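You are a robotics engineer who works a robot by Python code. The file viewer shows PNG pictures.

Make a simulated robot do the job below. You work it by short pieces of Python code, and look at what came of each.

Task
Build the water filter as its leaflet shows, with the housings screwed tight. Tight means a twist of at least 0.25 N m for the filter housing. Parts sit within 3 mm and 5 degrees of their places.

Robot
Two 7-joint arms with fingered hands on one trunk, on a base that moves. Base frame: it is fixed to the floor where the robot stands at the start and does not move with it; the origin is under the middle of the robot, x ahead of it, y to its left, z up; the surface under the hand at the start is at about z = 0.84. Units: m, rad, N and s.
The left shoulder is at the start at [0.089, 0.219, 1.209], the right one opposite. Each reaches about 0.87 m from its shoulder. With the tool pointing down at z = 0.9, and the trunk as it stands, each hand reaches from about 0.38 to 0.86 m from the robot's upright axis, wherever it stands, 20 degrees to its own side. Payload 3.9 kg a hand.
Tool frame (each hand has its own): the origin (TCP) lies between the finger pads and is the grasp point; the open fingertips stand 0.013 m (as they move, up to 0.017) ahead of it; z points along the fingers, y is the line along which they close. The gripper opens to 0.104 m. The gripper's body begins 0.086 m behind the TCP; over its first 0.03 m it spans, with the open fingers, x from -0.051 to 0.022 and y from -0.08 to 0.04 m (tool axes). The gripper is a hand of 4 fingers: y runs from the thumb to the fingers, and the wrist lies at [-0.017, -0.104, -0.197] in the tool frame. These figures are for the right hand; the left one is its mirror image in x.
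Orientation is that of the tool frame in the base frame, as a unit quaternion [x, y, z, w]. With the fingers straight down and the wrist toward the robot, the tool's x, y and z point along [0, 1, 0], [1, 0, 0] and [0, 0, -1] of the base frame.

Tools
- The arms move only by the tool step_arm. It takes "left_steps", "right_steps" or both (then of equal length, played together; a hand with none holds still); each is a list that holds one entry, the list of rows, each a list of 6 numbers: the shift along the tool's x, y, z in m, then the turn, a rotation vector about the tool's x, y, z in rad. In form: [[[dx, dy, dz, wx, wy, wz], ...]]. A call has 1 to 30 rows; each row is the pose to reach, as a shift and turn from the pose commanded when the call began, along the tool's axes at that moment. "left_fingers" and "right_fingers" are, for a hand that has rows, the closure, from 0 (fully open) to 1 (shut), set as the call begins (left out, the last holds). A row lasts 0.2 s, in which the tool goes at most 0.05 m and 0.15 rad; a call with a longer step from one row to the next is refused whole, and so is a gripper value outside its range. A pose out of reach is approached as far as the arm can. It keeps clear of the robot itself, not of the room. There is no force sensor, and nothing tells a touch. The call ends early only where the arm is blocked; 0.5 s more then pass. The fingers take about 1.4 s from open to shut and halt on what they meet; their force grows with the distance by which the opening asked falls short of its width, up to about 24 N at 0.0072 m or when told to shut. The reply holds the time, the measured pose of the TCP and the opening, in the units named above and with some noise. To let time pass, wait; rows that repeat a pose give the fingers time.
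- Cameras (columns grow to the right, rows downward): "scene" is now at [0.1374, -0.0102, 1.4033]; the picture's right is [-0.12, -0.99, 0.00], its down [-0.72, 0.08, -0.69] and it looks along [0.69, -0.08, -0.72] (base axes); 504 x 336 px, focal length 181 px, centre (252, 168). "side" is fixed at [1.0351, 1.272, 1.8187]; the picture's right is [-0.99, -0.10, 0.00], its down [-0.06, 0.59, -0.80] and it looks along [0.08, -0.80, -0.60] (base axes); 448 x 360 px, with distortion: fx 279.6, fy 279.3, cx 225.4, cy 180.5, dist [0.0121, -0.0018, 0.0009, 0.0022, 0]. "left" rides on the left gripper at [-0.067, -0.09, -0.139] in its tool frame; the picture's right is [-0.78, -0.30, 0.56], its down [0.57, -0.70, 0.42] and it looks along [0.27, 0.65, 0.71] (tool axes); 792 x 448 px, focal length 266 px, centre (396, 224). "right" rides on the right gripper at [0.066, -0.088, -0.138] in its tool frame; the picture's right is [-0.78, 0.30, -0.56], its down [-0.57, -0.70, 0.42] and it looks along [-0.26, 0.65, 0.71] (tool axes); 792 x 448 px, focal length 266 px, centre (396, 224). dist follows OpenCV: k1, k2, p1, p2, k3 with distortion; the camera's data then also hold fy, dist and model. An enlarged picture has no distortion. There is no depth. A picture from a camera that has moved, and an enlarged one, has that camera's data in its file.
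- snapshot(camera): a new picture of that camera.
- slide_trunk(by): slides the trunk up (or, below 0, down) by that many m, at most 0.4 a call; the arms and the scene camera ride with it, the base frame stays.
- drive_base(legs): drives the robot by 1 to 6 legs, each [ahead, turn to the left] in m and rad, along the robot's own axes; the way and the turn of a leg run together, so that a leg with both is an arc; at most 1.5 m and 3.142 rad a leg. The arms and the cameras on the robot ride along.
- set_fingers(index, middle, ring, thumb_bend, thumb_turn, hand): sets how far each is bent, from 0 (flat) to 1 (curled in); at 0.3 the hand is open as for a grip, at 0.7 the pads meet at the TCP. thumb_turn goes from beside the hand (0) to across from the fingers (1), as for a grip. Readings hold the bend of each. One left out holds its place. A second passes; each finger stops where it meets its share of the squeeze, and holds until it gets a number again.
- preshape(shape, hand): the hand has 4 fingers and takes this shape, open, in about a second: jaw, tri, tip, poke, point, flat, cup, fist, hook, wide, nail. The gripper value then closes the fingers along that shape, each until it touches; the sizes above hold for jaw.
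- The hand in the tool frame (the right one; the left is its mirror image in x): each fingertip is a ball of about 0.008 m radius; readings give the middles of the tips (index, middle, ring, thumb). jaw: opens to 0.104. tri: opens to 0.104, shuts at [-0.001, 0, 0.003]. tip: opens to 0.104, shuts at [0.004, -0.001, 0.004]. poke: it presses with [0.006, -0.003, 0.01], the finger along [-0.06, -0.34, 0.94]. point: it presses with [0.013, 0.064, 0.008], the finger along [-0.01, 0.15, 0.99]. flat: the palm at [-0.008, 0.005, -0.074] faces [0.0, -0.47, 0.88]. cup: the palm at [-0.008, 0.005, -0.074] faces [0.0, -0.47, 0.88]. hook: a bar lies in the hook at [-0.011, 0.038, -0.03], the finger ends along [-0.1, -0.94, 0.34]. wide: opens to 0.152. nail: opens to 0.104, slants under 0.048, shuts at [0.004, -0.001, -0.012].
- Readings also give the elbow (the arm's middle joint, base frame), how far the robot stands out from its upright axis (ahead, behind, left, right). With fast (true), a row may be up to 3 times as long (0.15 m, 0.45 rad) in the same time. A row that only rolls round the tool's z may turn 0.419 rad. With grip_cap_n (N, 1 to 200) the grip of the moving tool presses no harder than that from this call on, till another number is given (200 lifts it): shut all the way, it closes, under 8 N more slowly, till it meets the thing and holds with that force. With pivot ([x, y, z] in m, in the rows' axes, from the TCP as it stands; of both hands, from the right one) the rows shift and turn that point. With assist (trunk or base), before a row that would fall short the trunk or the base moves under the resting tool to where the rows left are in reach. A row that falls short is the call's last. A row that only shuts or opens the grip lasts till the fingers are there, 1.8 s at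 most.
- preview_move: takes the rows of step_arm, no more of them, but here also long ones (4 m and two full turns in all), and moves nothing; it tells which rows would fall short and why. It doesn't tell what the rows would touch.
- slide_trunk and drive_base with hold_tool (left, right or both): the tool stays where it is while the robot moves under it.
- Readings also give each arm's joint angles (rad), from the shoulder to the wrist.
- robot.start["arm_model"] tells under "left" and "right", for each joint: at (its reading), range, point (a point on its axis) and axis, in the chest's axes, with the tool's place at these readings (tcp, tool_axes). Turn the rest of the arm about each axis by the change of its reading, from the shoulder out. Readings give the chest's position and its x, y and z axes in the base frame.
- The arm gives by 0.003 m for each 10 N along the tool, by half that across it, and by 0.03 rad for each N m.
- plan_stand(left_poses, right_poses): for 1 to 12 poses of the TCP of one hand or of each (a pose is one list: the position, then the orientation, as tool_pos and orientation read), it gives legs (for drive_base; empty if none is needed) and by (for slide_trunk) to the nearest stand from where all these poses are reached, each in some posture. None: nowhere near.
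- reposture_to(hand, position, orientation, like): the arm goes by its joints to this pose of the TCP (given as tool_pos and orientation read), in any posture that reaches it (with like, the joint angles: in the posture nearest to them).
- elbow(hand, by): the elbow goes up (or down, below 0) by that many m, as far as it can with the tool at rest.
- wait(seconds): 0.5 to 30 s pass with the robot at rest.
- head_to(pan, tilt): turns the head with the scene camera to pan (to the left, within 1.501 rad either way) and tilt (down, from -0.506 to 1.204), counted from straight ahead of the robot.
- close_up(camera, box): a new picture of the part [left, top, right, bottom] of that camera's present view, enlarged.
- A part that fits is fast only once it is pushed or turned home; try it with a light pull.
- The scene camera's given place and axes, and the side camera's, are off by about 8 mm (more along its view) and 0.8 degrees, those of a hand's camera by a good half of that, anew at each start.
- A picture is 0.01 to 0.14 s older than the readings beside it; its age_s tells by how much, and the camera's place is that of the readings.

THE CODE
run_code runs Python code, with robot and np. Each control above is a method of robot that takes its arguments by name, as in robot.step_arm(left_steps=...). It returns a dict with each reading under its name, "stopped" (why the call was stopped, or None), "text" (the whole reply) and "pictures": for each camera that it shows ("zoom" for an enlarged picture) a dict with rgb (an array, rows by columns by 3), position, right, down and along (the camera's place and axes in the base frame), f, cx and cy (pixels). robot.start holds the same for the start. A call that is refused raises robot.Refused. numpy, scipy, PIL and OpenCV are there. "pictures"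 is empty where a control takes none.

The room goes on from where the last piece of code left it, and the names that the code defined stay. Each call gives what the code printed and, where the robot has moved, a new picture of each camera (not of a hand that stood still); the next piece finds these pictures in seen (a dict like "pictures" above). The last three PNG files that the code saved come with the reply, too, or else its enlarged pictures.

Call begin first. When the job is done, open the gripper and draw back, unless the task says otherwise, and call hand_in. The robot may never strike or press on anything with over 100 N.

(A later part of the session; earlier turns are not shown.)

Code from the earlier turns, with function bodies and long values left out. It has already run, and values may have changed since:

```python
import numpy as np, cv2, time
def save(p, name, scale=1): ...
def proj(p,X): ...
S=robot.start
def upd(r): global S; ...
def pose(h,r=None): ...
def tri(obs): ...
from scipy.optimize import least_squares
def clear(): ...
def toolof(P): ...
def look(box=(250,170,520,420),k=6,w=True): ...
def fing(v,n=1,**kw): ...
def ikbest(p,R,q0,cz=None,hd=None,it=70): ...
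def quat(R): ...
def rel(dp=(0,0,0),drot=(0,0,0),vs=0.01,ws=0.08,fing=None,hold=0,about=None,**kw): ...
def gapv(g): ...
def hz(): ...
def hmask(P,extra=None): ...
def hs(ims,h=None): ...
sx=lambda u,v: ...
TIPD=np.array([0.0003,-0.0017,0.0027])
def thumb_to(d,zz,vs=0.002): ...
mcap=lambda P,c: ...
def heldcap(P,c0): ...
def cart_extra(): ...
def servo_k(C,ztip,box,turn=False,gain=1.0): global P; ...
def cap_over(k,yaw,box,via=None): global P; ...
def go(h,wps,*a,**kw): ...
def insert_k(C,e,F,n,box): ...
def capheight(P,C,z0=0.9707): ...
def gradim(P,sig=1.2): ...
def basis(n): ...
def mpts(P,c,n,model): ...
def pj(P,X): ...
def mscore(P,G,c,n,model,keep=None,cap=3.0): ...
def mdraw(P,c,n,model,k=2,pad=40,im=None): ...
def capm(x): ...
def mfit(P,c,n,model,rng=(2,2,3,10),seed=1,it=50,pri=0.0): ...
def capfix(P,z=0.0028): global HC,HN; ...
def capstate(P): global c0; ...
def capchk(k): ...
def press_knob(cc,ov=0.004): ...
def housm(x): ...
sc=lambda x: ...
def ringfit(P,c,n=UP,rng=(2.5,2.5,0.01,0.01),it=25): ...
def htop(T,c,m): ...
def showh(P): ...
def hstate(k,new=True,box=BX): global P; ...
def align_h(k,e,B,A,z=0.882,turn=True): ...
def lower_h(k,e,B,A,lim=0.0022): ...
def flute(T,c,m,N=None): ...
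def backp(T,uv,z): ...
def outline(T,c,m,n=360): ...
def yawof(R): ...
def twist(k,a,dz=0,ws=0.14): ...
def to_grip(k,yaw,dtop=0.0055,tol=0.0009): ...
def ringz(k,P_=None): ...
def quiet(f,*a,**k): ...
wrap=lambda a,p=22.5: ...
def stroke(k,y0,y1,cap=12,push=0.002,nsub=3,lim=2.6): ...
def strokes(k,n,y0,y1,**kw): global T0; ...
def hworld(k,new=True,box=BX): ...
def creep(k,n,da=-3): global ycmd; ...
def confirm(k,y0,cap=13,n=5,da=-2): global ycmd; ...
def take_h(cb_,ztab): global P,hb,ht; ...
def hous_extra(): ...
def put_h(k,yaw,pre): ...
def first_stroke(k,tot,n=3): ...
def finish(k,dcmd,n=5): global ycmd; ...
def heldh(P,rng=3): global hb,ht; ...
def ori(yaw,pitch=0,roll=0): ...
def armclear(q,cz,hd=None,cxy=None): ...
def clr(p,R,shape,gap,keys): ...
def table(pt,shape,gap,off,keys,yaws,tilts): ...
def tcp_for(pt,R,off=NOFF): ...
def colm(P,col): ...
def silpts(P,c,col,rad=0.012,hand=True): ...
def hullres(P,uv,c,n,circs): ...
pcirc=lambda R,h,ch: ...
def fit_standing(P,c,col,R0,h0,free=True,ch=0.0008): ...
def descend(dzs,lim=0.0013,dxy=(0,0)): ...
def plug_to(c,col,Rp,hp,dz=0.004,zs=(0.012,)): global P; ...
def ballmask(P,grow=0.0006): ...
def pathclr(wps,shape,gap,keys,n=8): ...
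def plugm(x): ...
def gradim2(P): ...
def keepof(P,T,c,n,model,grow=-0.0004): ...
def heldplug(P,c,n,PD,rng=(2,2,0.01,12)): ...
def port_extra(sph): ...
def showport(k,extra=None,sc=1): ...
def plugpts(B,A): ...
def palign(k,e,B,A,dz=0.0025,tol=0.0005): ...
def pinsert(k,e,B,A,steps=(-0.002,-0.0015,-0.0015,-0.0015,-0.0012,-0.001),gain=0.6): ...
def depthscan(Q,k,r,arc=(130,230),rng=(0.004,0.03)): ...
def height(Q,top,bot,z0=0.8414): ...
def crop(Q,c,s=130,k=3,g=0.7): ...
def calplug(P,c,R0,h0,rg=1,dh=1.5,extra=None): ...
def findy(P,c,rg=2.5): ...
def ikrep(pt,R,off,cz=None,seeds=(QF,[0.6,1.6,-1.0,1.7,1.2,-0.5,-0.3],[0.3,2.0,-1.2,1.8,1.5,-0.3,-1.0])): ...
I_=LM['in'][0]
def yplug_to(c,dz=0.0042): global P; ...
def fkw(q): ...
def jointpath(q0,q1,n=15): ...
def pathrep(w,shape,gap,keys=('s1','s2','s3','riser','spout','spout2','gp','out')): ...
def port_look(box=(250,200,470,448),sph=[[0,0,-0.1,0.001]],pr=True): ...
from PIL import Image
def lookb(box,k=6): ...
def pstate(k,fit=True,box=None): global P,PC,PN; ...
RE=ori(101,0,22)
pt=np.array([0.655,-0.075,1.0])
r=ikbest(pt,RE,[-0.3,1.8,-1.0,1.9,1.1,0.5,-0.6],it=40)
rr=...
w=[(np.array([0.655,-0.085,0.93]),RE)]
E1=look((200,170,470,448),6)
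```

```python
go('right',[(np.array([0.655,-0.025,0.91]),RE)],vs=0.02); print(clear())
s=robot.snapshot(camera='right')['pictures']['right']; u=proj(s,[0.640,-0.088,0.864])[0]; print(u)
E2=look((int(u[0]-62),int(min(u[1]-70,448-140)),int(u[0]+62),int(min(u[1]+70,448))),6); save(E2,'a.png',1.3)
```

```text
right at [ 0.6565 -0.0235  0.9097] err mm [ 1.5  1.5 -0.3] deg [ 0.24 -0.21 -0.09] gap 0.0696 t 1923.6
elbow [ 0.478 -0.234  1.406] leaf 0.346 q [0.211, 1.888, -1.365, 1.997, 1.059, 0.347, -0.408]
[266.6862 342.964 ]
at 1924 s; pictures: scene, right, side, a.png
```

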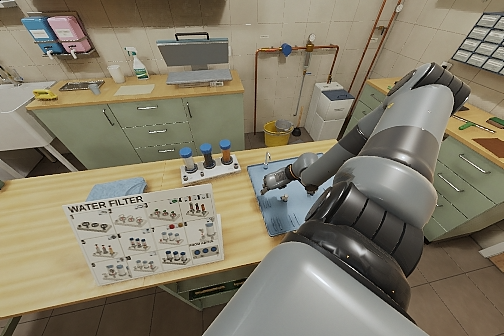

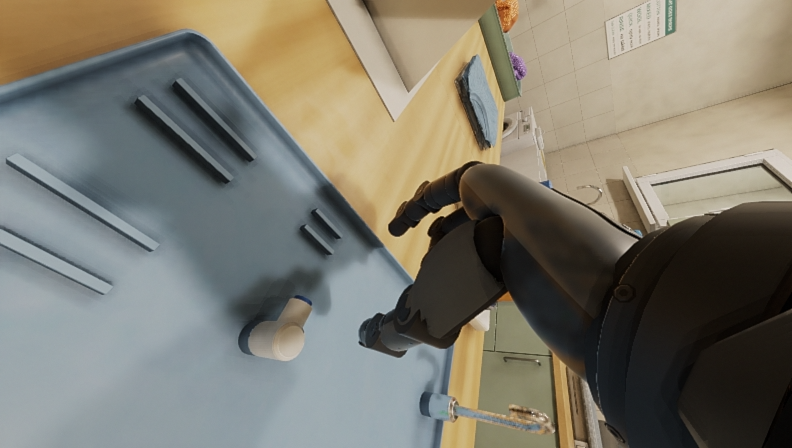

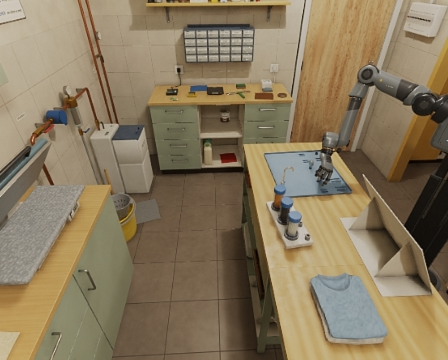

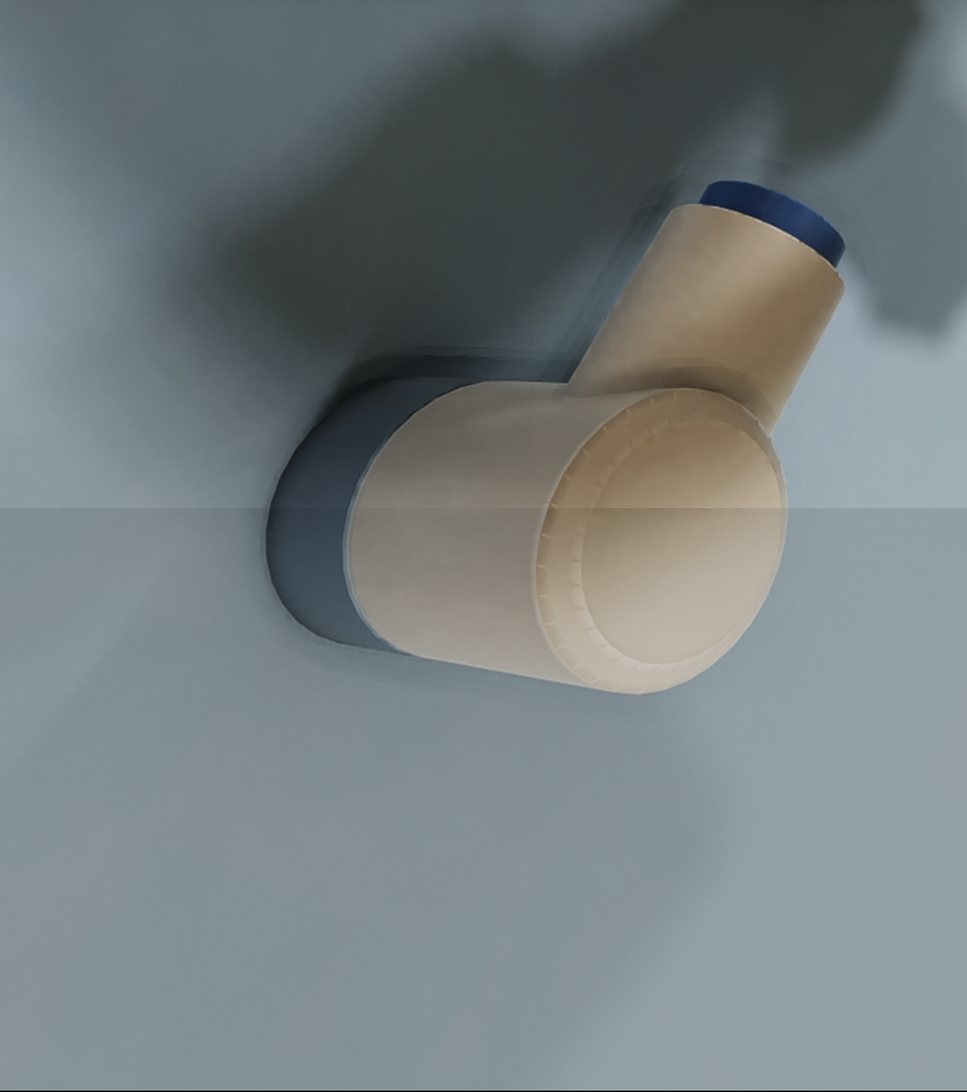

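```python
def cone(p0,p1,r0,r1=None,e='01s'): return (np.array(p0,float),np.array(p1,float),r0,r0 if r1 is None else r1,e)
def sedges(sol,cam):
    X=[];T=[]
    for p0,p1,r0,r1,e in sol:
        n=p1-p0; L=np.linalg.norm(n); n=n/L; a,b=basis(n)
        for ch,p,r in (('0',p0,r0),('1',p1,r1)):
            if ch in e:
                th=np.linspace(0,2*np.pi,60,endpoint=False)[:,None]
                X.append(p+r*(np.cos(th)*a+np.sin(th)*b)); T.append(-np.sin(th)*a+np.cos(th)*b)
        if 's' in e:
            v=cam-p0; v=v-n*(v@n); d=np.linalg.norm(v); v=v/d; w=np.cross(n,v); s=np.linspace(0.06,0.94,16)[:,None]; ca=min(r0/d,0.99); sa=np.sqrt(1-ca*ca)
            for sg in (-1,1):
                X.append(p0+n*L*s+(r0+(r1-r0)*s)*(ca*v+sg*sa*w)); T.append(np.tile(n,(len(s),1)))
    return np.vstack(X),np.vstack(T)
def svis(sol,cam,X):
    d=cam-X; d/=np.linalg.norm(d,axis=1)[:,None]; Y=X[:,None]+d[:,None]*np.r_[np.arange(0.0004,0.006,0.0004),np.arange(0.006,0.07,0.001)][None,:,None]
    hid=np.zeros(len(X),bool)
    for p0,p1,r0,r1,e in sol:
        n=p1-p0; L=np.linalg.norm(n); n=n/L; s=(Y-p0)@n; rr=np.linalg.norm(Y-p0-s[...,None]*n,axis=2)
        hid|=((s>5e-5)&(s<L-5e-5)&(rr<r0+(r1-r0)*s/L-6e-5)).any(1)
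    return ~hid
def sproj(Q,sol,c,M):
    cam=M.T@(np.array(Q['position'])-c); X,T=sedges(sol,cam); Xw=c+X@M.T
    u=pj(Q,Xw); t=pj(Q,Xw+T@M.T*1e-4)-u; t/=np.linalg.norm(t,axis=1)[:,None]+1e-12
    return u,np.stack([t[:,1],-t[:,0]],1),X,cam
def skeep(Q,sol,c,M,mask=None):
    u,n,X,cam=sproj(Q,sol,c,M); H,W=Q['rgb'].shape[:2]
    k=svis(sol,cam,X)&(u[:,0]>2)&(u[:,1]>2)&(u[:,0]<W-3)&(u[:,1]<H-3)
    if mask is not None: ui=u.astype(int); k&=mask[np.clip(ui[:,1],0,H-1),np.clip(ui[:,0],0,W-1)]>0
    return k
def gsamp(G,u,n):
    mx=(u[...,0]-0.5).astype(np.float32); my=(u[...,1]-0.5).astype(np.float32)
    gx=cv2.remap(G[0],mx,my,cv2.INTER_LINEAR); gy=cv2.remap(G[1],mx,my,cv2.INTER_LINEAR)
    return np.linalg.norm(gx*n[:,None,0:1]+gy*n[:,None,1:2],axis=2)
def sfit(views,mk,x0,sig,ws=(14,9,6,4,3,2),masks=None,pr=True):
    """mk(x,i)->(sol,c,M) for view i; sig: prior sigma of each parameter"""
    x=np.array(x0,float); x0=x.copy(); sig=np.array(sig,float); Gs=[gradim2(Q) for Q in views]; masks=masks or [None]*len(views)
    for w in ws:
        ob=[]
        for i,Q in enumerate(views):
            m=mk(x,i); k=skeep(Q,*m,masks[i]); u,n,_,_=sproj(Q,*m); u,n=u[k],n[k]; s=np.arange(-w*1.5,w*1.5+0.01,0.25)
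            g=np.sqrt(gsamp(Gs[i],u[:,None]+n[:,None]*s[None,:,None],n))*np.exp(-0.5*(s/w)**2); j=g.argmax(1); good=g.max(1)>0.7
            ob.append((k,(u+n*s[j][:,None]),n,good))
        def f(x,raw=False):
            e=np.concatenate([(((sproj(Q,*mk(x,i))[0][k]-tg)*n).sum(1))[good] for i,(Q,(k,tg,n,good)) in enumerate(zip(views,ob))])
            if raw: return e
            sc=max(0.7,w/4); e=e/sc
            return np.r_[np.sign(e)*np.sqrt(2*np.log1p(e*e/2))*0.5,(x-x0)/sig]
        x=least_squares(f,x,x_scale=sig,max_nfev=25).x
    e=f(x,True)
    if pr: print('sfit n',len(e),'inl %.2f'%(np.abs(e)<1.5).mean(),x.round(2))
    return x
def sdraw(Q,sol,c,M,k=2,pad=50,mask=None,g=0.8):
    kp=skeep(Q,sol,c,M,mask); u=sproj(Q,sol,c,M)[0][kp]; lo=np.maximum(u.min(0)-pad,0).astype(int); hi=(u.max(0)+pad).astype(int)
    im=(255*(Q['rgb'][lo[1]:hi[1],lo[0]:hi[0]]/255.)**g).astype(np.uint8); im=cv2.resize(im,None,fx=k,fy=k,interpolation=cv2.INTER_CUBIC)
    for p in (u-lo)*k: cv2.circle(im,(int(p[0]),int(p[1])),1,(255,0,255),-1)
    return im
def rotm(yaw,a=0,b=0): return cv2.Rodrigues(np.radians([a,b,0.]))[0]@cv2.Rodrigues(np.radians([0,0,float(yaw)]))[0]
def elbowm(d,holder=False,stem=None):
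    R,H,ch,zm,rm,Lm,rb,Lb=np.array(d[:8])/1000
    sol=[cone([0,0,0],[0,0,H-ch],R),cone([0,0,H-ch],[0,0,H],R,R-ch,'1'),cone([0,0,zm],[Lm,0,zm],rm,None,'1s'),cone([Lm,0,zm],[Lb,0,zm],rb,None,'1')]
    if holder: sol.append(cone([0,0,-0.0121],[0,0,-0.0001],R+0.0002,None,'0s'))
    if stem: sol.append(cone([0,0,-stem[1]/1000],[0,0,0],stem[0]/1000,None,'0s'))
    return sol
# rough start from hand-picked points
top=tri([(E1,783,603),(E2,678/1.3,541/1.3)]); print(top)
tip=tri([(E1,815,462),(E2,770/1.3,225/1.3)]); print(tip)
d0=[10,22,1.8,13,7,26,6,29]
def mk(x,i): return elbowm(x[4:12],True),np.array([x[0],x[1],x[2]])/1000+(np.r_[x[12:14],0]/1000 if i==1 else 0),rotm(x[3])
x0=[top[0][0]*1000,top[0][1]*1000,top[0][2]*1000-21.5,101]+d0+[0,0]
save(hs([sdraw(Q,*mk(np.array(x0),i)) for i,Q in enumerate((E1,E2))],800),'a.png')
```

```text
(array([ 0.6398, -0.0946,  0.8786]), [np.float64(0.00011579551972409957), np.float64(0.00011579551972407127)])
(array([ 0.6343, -0.0711,  0.8694]), [np.float64(0.00019374072296882535), np.float64(0.0001937407229685113)])
at 1924 s; pictures: a.png
```

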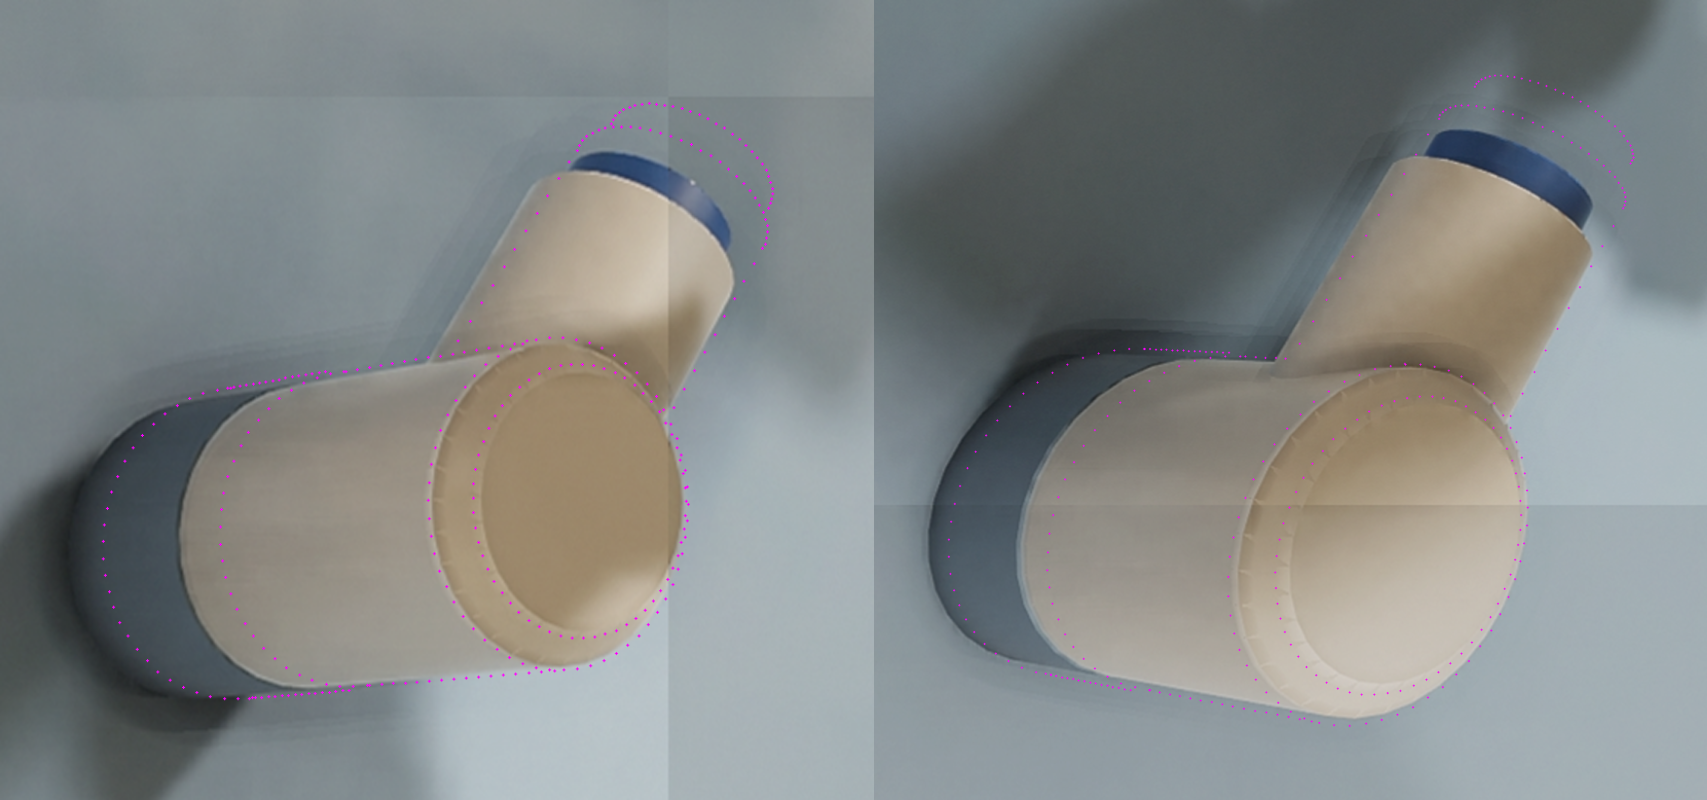

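```python
def elbowm(d,holder=None,stem=None):
    R,H,ch,zm,rm,Lm,rb,Lb=np.array(d[:8])/1000
    sol=[cone([0,0,0],[0,0,H-ch],R),cone([0,0,H-ch],[0,0,H],R,R-ch,'1'),cone([0,0,zm],[Lm,0,zm],rm,None,'1s'),cone([Lm,0,zm],[Lb,0,zm],rb,None,'1')]
    if holder: sol.append(cone([0,0,-holder/1000],[0,0,-0.0001],R+0.0002,None,'0'))
    if stem: sol.append(cone([0,0,-stem[1]/1000],[0,0,0],stem[0]/1000,None,'0s'))
    return sol
def mk(x,i): return elbowm(x[4:12],x[14]),np.array([x[0],x[1],x[2]])/1000+(np.r_[x[12:14],0]/1000 if i==1 else 0),rotm(x[3])
x0=[639.8,-94.6,853.5,102,9.7,25,2,16,7,22,5.8,25,0,0,11.5]
xe=sfit([E1,E2],mk,x0,[3,3,0.5,5,1,3,1,3,1,3,1,3,0.7,0.7,2])
save(hs([sdraw(Q,*mk(xe,i)) for i,Q in enumerate((E1,E2))],800),'a.png')
```

```text
sfit n 576 inl 1.00 [639.41 -95.23 853.33 102.15   9.64  26.73   1.98  16.7    7.35  21.72   5.79  24.6    0.08   0.51  11.19]
at 1924 s; pictures: a.png
```

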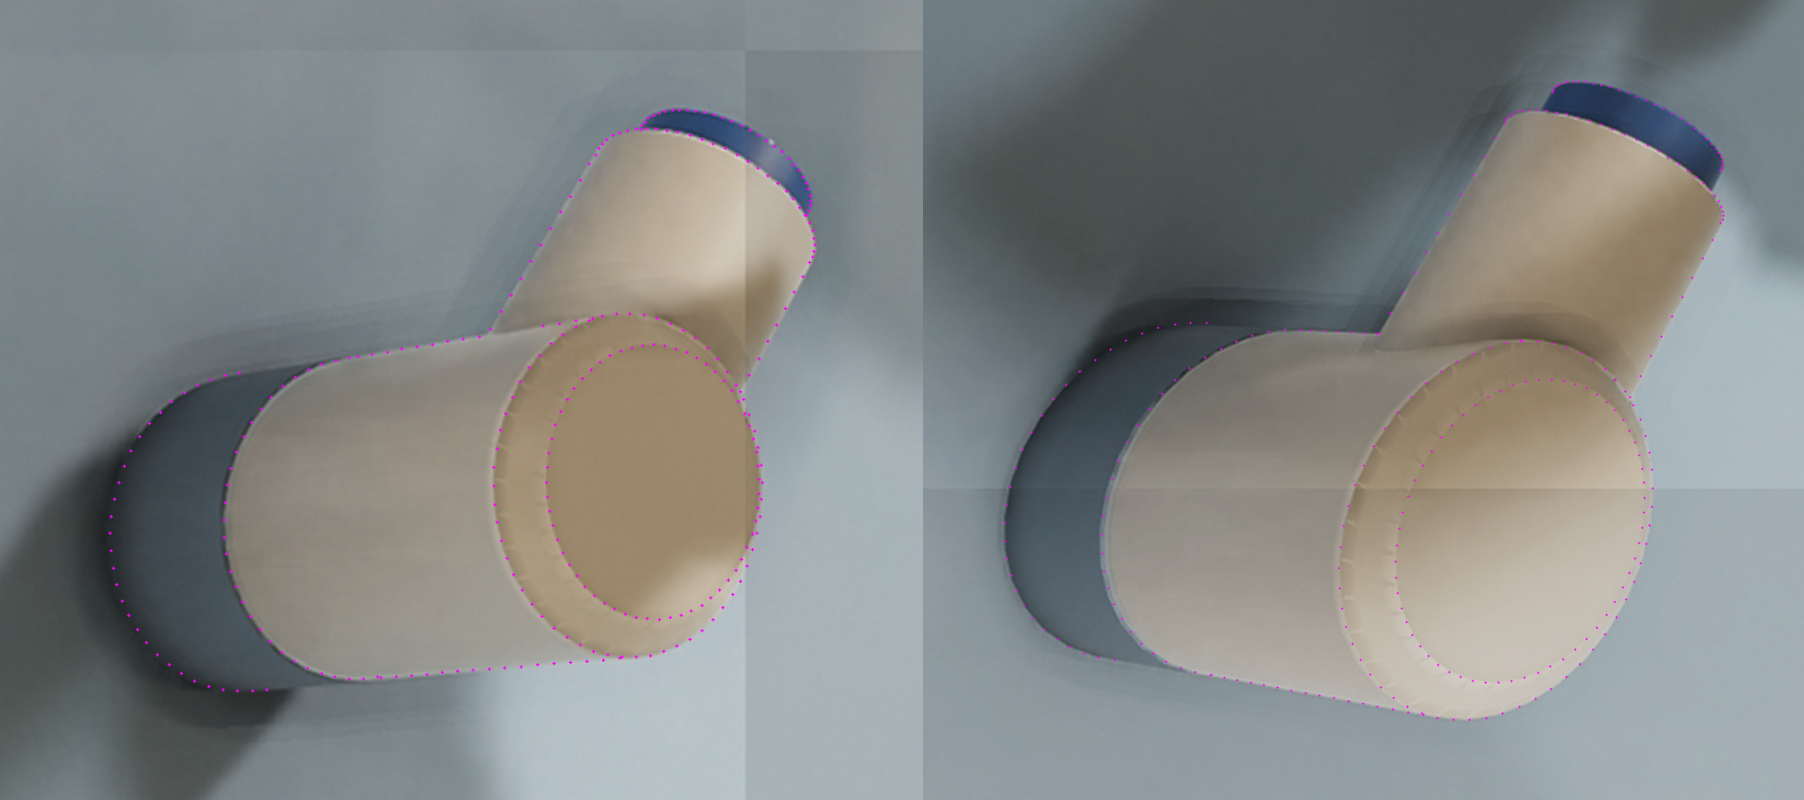

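```python
ED=xe[4:12].copy(); print(ED, TIPD)
TT={}
for g in (0.05,0.042,0.034,0.026):
    fing(gapv(g),2); TT[g]=np.array(S['right_fingertips']); print(g,S['right_finger_gap'],TT[g][0],TT[g][3])
Image.fromarray(np.zeros((10,10,3),np.uint8)).save('x.png')
```

```text
[ 9.6443 26.7288  1.9846 16.7009  7.3546 21.7158  5.7943 24.6016] [ 0.0003 -0.0017  0.0027]
0.05 0.0502 [0.0095 0.0322 0.0051] [ 0.0005 -0.035   0.0031]
0.042 0.041 [0.01   0.0271 0.0048] [-0.0001 -0.0299  0.003 ]
0.034 0.0344 [0.0086 0.0237 0.0042] [ 0.0002 -0.0259  0.0034]
0.026 0.0271 [0.0094 0.019  0.0034] [ 0.0001 -0.021   0.003 ]
at 1929 s; pictures: scene, right, side, x.png
```

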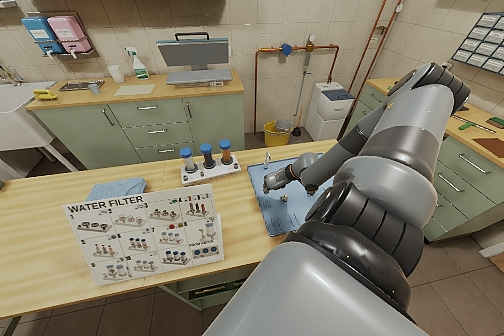

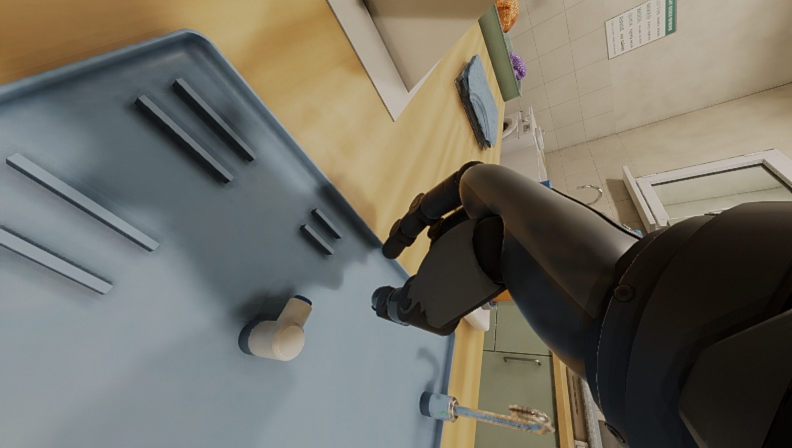

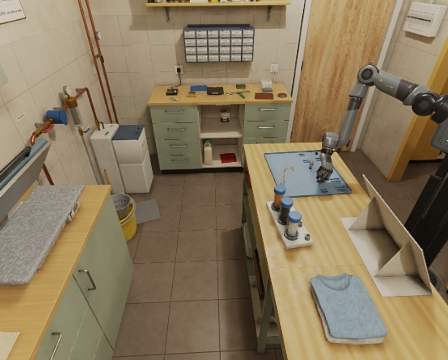

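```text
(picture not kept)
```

```python
def pinchori(az,roll,v,pitch_off=0):
    v=np.array(v)/np.linalg.norm(v)
    def f(x):
        d=ori(x[0],x[1],roll)@v; return [((np.degrees(np.arctan2(d[1],d[0]))-az+180)%360)-180,np.degrees(np.arcsin(d[2]))-pitch_off]
    x=least_squares(f,[az,0]).x; return ori(x[0],x[1],roll),x
TI=np.array([0.0093,0.0236,0.0042])+TIPD; TH=np.array([0.0001,-0.0258,0.0033])+TIPD; PM=(TI+TH)/2
RE,x=pinchori(102,18,TI-TH); print(x,PM)
Ec=np.array([0.6394,-0.0950,0.8533]); EM=rotm(102.15); EG=np.array([0.0075,0,0.0167])
pe=Ec+EM@EG-RE@PM; print(pe)
RI2,x=pinchori(106.57,18,TI-TH); pi_=I_+rotm(106.57)@EG-RI2@PM
print(x,clr(pi_,RI2,'tip',0.034,('s1','s2')),clr(pi_,RI2,'tip',0.05,('s1','s2')),ikrep(pi_,RI2,[0,0,0],cz=1.2625),ikrep(pi_,RI2,[0,0,0]))
w=[(pe+[0,0,0.04],RE),(pe+[0,0,0.02],RE)]
if pathrep(w+[(pe,RE)],'tip',0.05): go('right',w,vs=0.02,fing=gapv(0.052))
def fitelbow(Q,c,M,holder=None,stem=None,sig=(3,3,0.4,4,1e-3,1e-3),ws=(20,14,9,6,4,3,2),extra=None,d=None):
    sol=elbowm(ED if d is None else d,holder,stem)
    def mk(x,i): return sol,c+x[:3]/1000,cv2.Rodrigues(np.radians([x[4],x[5],x[3]]))[0]@M
    x=sfit([Q],mk,np.zeros(6),sig,ws,[hmask(Q,extra)]); return mk(x,0)
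Q=look((270,190,440,380),6); m=fitelbow(Q,Ec,EM,11.2); print(m[1]); save(sdraw(Q,*m,pad=200),'a.png')
```

```text
[92.2957  4.2821] [ 0.005  -0.0028  0.0065]
[ 0.6405 -0.0853  0.8779]
[96.8657  4.2821] (np.float64(0.01576049284481921), 's1') (np.float64(0.01576049284481921), 's1') m1.23 j4 leaf 0.130/0.135 el [ 0.54 -0.02  1.16] q[ 0.8  0.9 -0.9  1.3  1.3 -0.6 -0.6] m1.03 j4 leaf 0.128/0.135 el [0.53 0.01 1.22] q[ 0.9  0.8 -1.1  1.1  1.5 -0.5 -0.7]
path ['122spout', '131spout', '131spout']
[ 0.64  -0.085  0.918] [ 0.13  1.97 -1.45  1.98  1.08  0.56 -0.3 ] m 0.53 leaf 0.359 hand 0.254
[ 0.64  -0.085  0.898] [ 0.13  1.9  -1.45  1.94  1.1   0.55 -0.33] m 0.58 leaf 0.409 hand 0.258
[ 0.64  -0.085  0.878] [ 0.12  1.84 -1.45  1.88  1.11  0.55 -0.36] m 0.63 leaf 0.409 hand 0.263
right at [ 0.6401 -0.0843  0.8975] err mm [-0.4  1.  -0.4] deg [0.09 0.06 0.14] gap 0.0506 t 1930.5
sfit n 280 inl 1.00 [-0.12  0.19 -0.11 -0.4   0.    0.  ]
[ 0.6393 -0.0948  0.8532]
at 1931 s; pictures: scene, right, side, a.png
```

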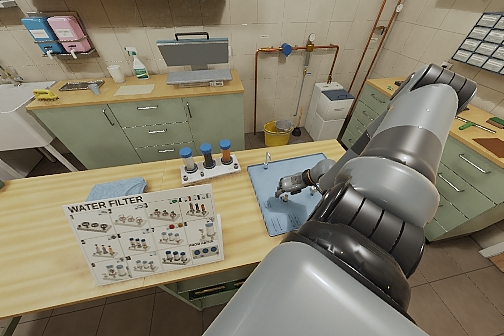

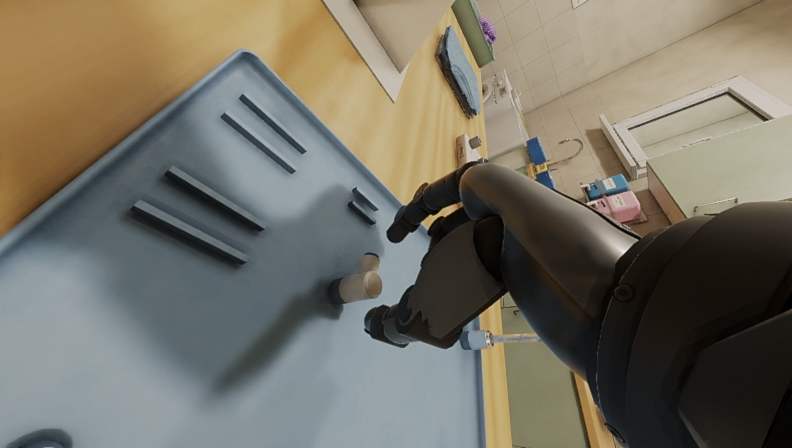

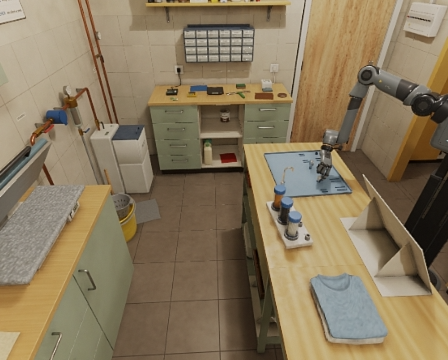

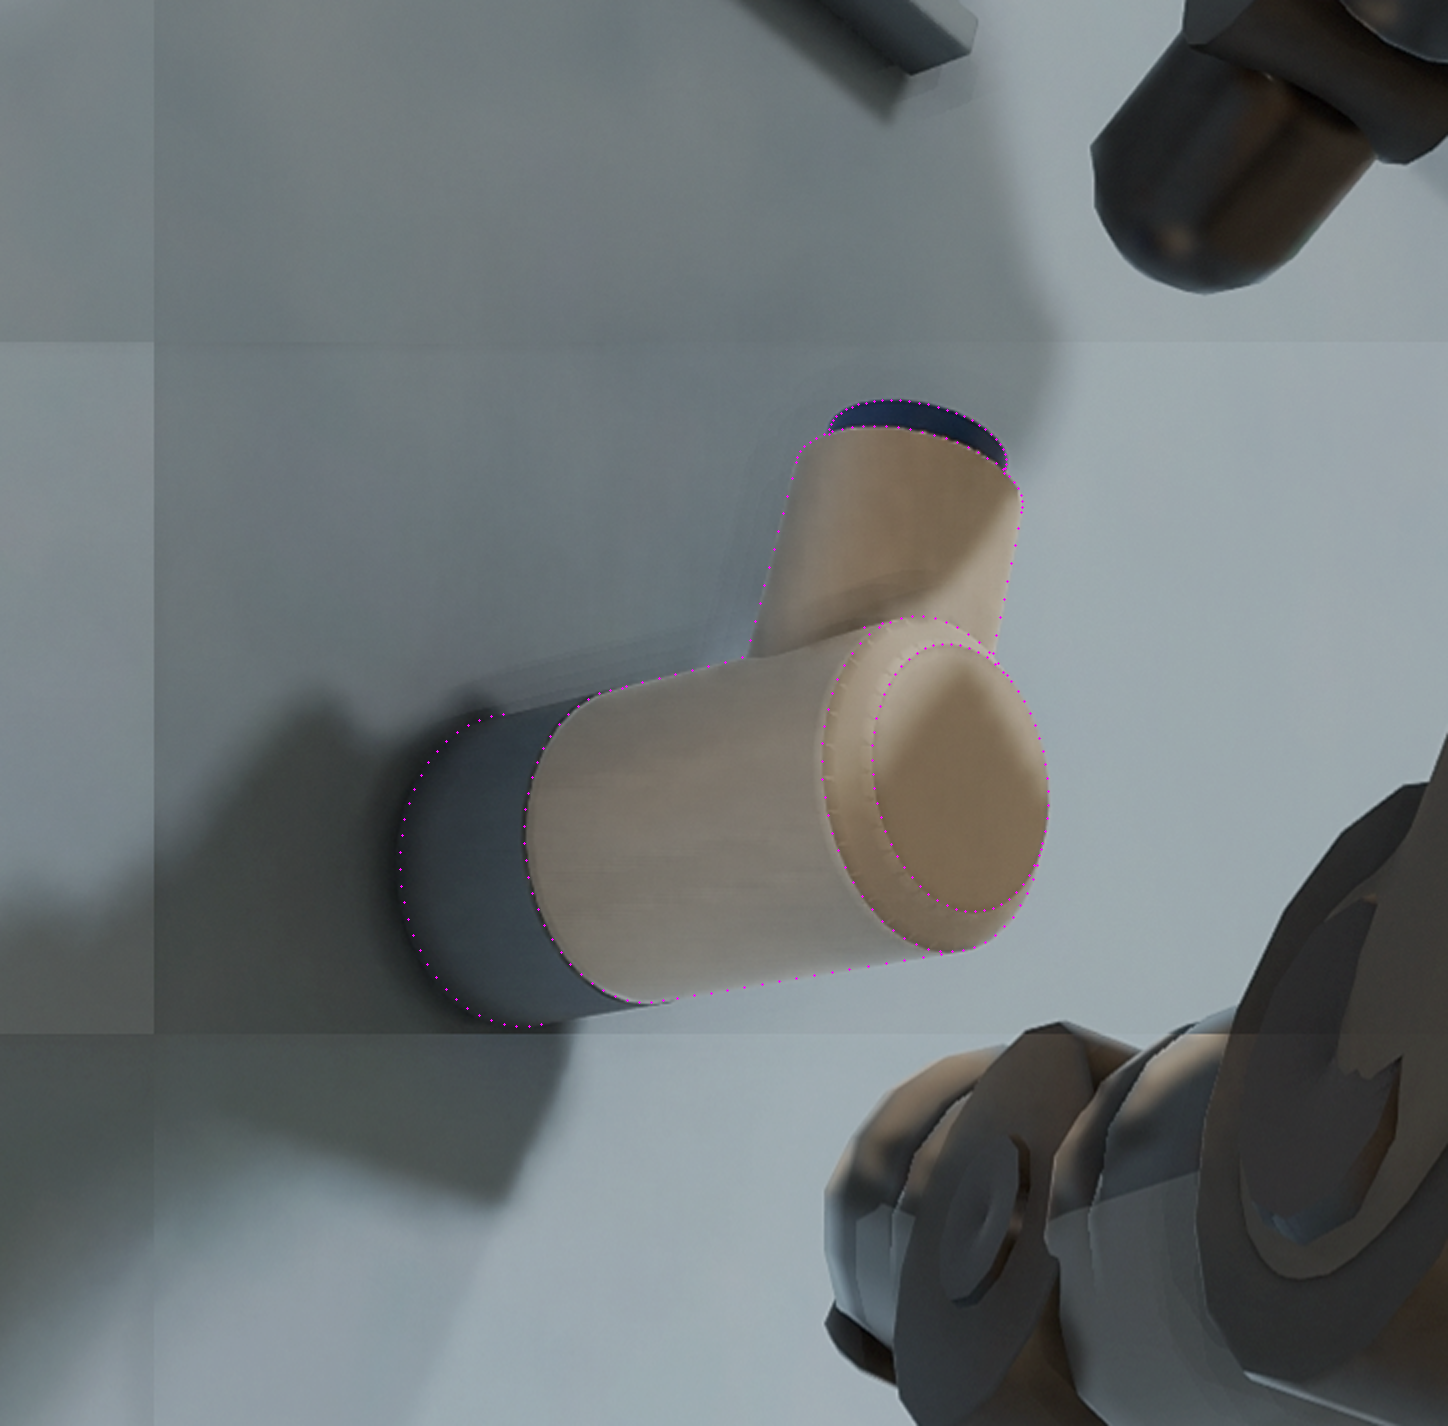

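```python
def tipsin(Q,c,M):
    t,R=toolof(Q); return [(M.T@(t+R@(Q['tips'][i]+TIPD)-c)*1000).round(1) for i in (0,3)]
def gerr(Q,c,M,G,PM):
    t,R=toolof(Q); return t+R@PM-(c+M@G)
e=gerr(Q,m[1],m[2],EG,PM); print(e)
rel(-e,vs=0.005)
for i in range(3):
    Q=look((300,190,440,380),6); m=fitelbow(Q,Ec,EM,11.2); e=gerr(Q,m[1],m[2],EG,PM); print('err',(e*1000).round(1),tipsin(Q,*m[1:]))
    if np.linalg.norm(e)<0.0008: break
    rel(-e*0.8,vs=0.004)
save(sdraw(Q,*m,pad=170),'a.png')
```

```text
[ 0.0005 -0.      0.019 ]
sfit n 274 inl 0.99 [-0.22 -0.   -0.7  -0.24 -0.   -0.  ]
err [0.3 0.3 0.6] [array([41.4, -1.1, 18.4]), array([-25.3,  -0.6,  16.8])]
at 1933 s; pictures: scene, right, side, a.png
```

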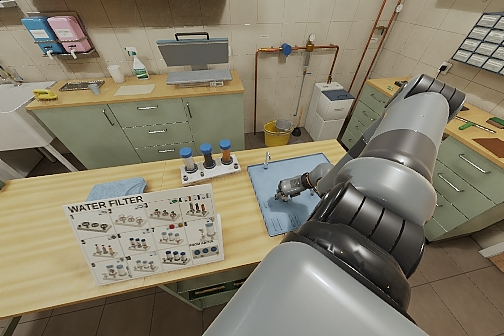

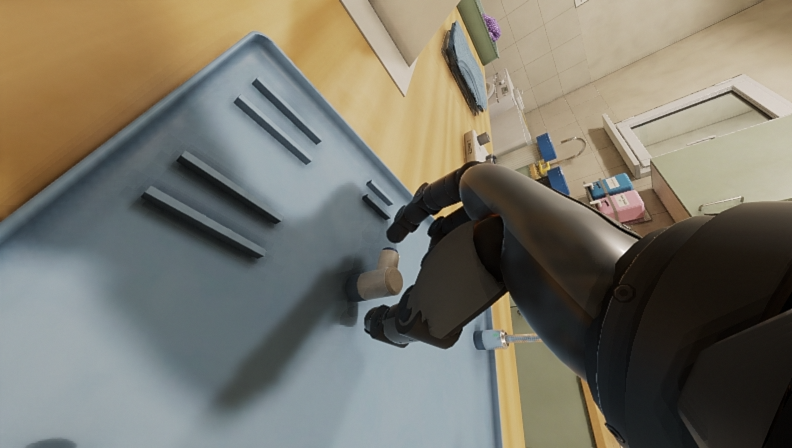

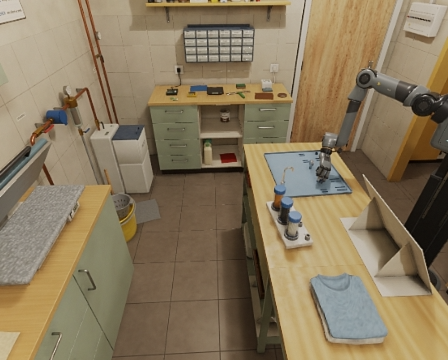

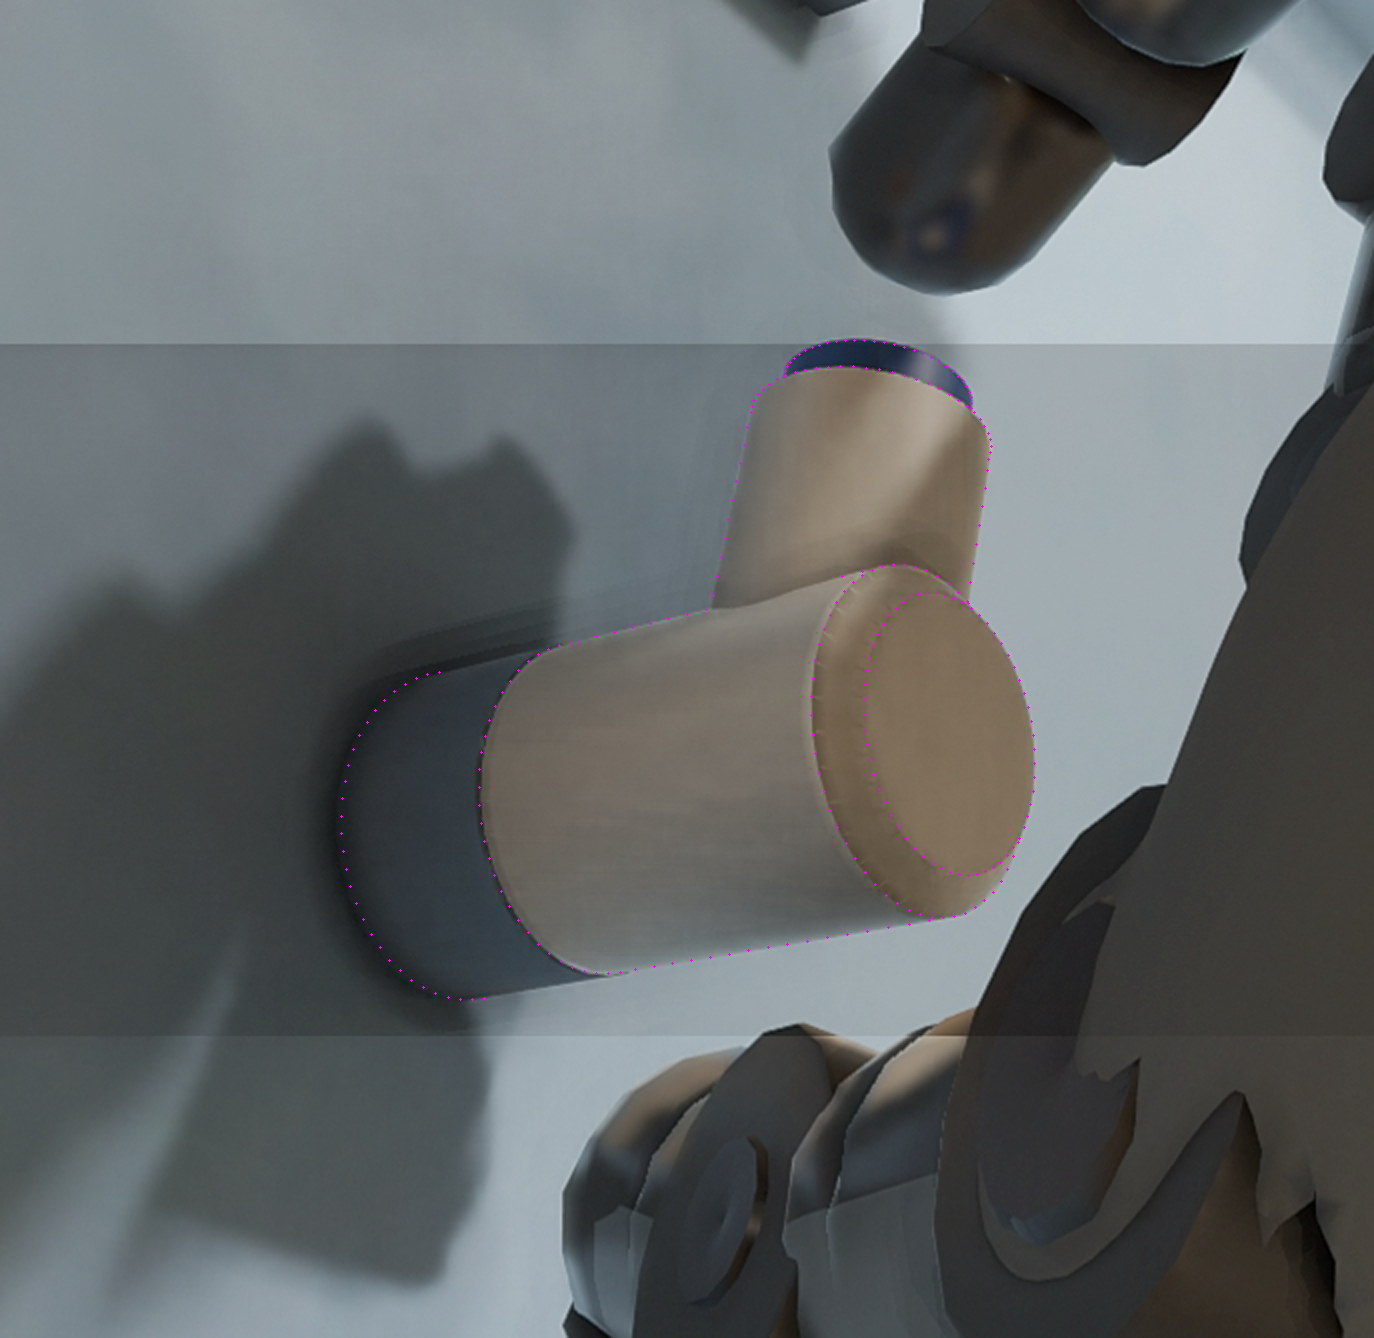

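```python
fing(gapv(0.040),2); print(S['right_finger_gap'])
fing(1.0,3,grip_cap_n=5); print(S['right_finger_gap'])
Q=look((300,190,440,380),6); m=fitelbow(Q,Ec,EM,None,sig=(3,3,0.4,4,3,3)); print(tipsin(Q,*m[1:]),Q['gap'])
save(sdraw(Q,*m,pad=170),'a.png')
```

```text
0.0407
0.03
sfit n 144 inl 0.99 [ 0.06  0.72 -0.49 -0.99 -0.91  0.79]
[array([30. ,  0.3, 17.6]), array([-16.4,  -1. ,  18.2])] 0.03
at 1936 s; pictures: scene, right, side, a.png
```

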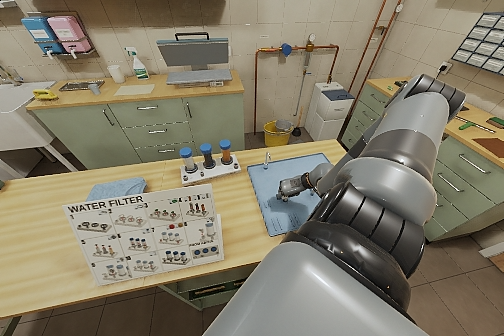

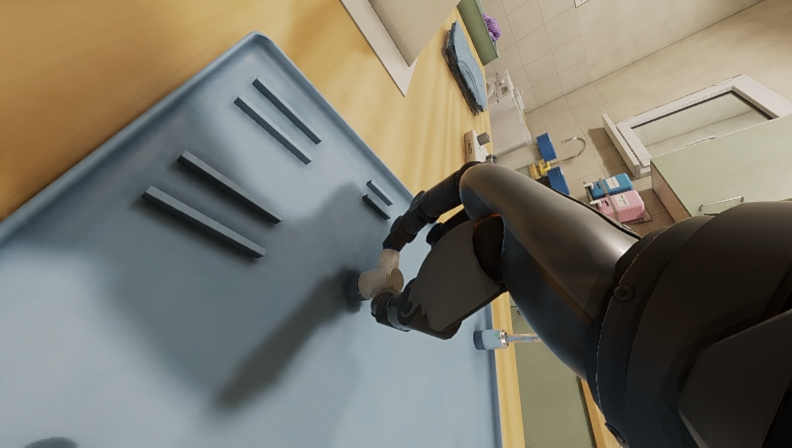

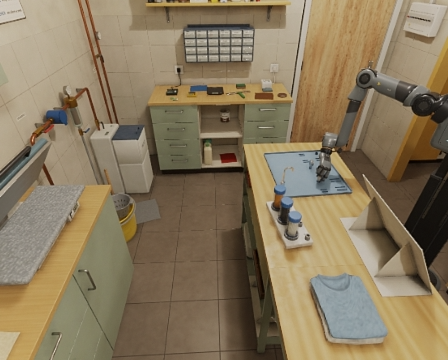

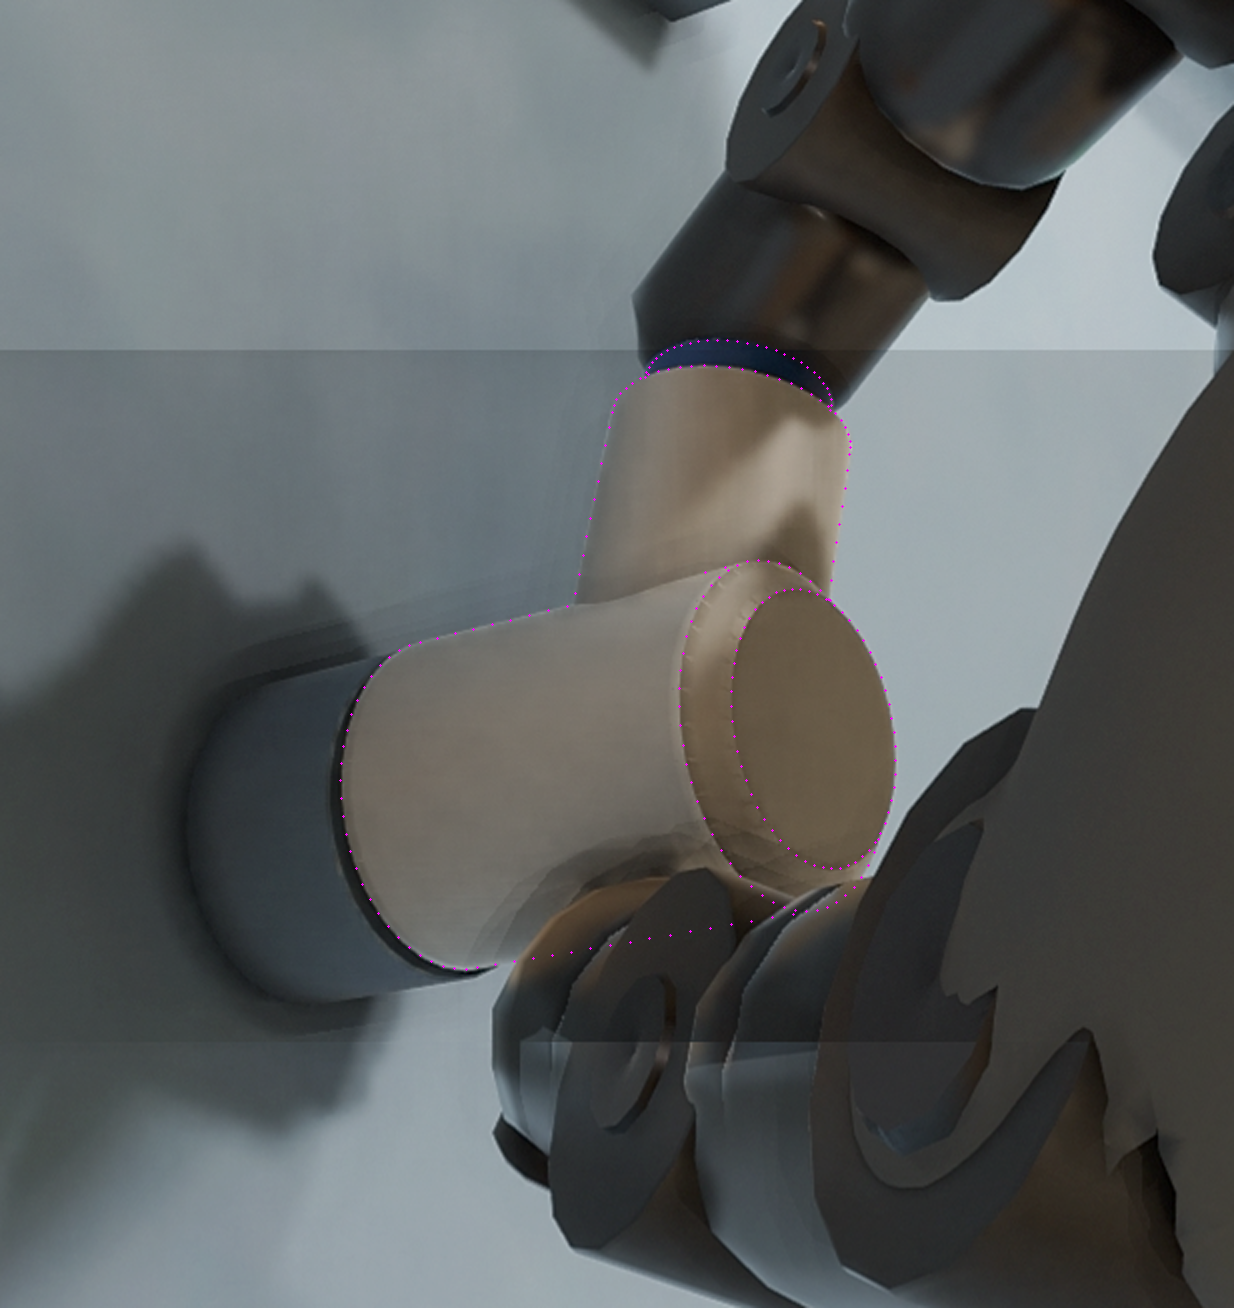

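```python
def held_of(Q,c,M):
    t,R=toolof(Q); return R.T@(c-t),R.T@M
def held_to(Q,H):
    t,R=toolof(Q); return t+R@H[0],R@H[1]
HE=held_of(Q,m[1],m[2])
rel([0,0,0.018],vs=0.003); print(hz()[0],S['right_finger_gap'])
rel([0,0,0.006],vs=0.003)
Q=look((300,190,440,380),6); m=fitelbow(Q,*held_to(Q,HE),None,sig=(2,2,0.6,4,4,4)); print(tipsin(Q,*m[1:]),Q['gap'])
save(sdraw(Q,*m,pad=190),'a.png')
```

```text
[ 0.6406 -0.085   0.8967] 0.0299
sfit n 149 inl 1.00 [ 0.02  0.38 -0.43 -0.41  1.42 -0.75]
[array([29.6,  0.8, 17.5]), array([-16.7,  -0.4,  17.8])] 0.0309
at 1940 s; pictures: scene, right, side, a.png
```

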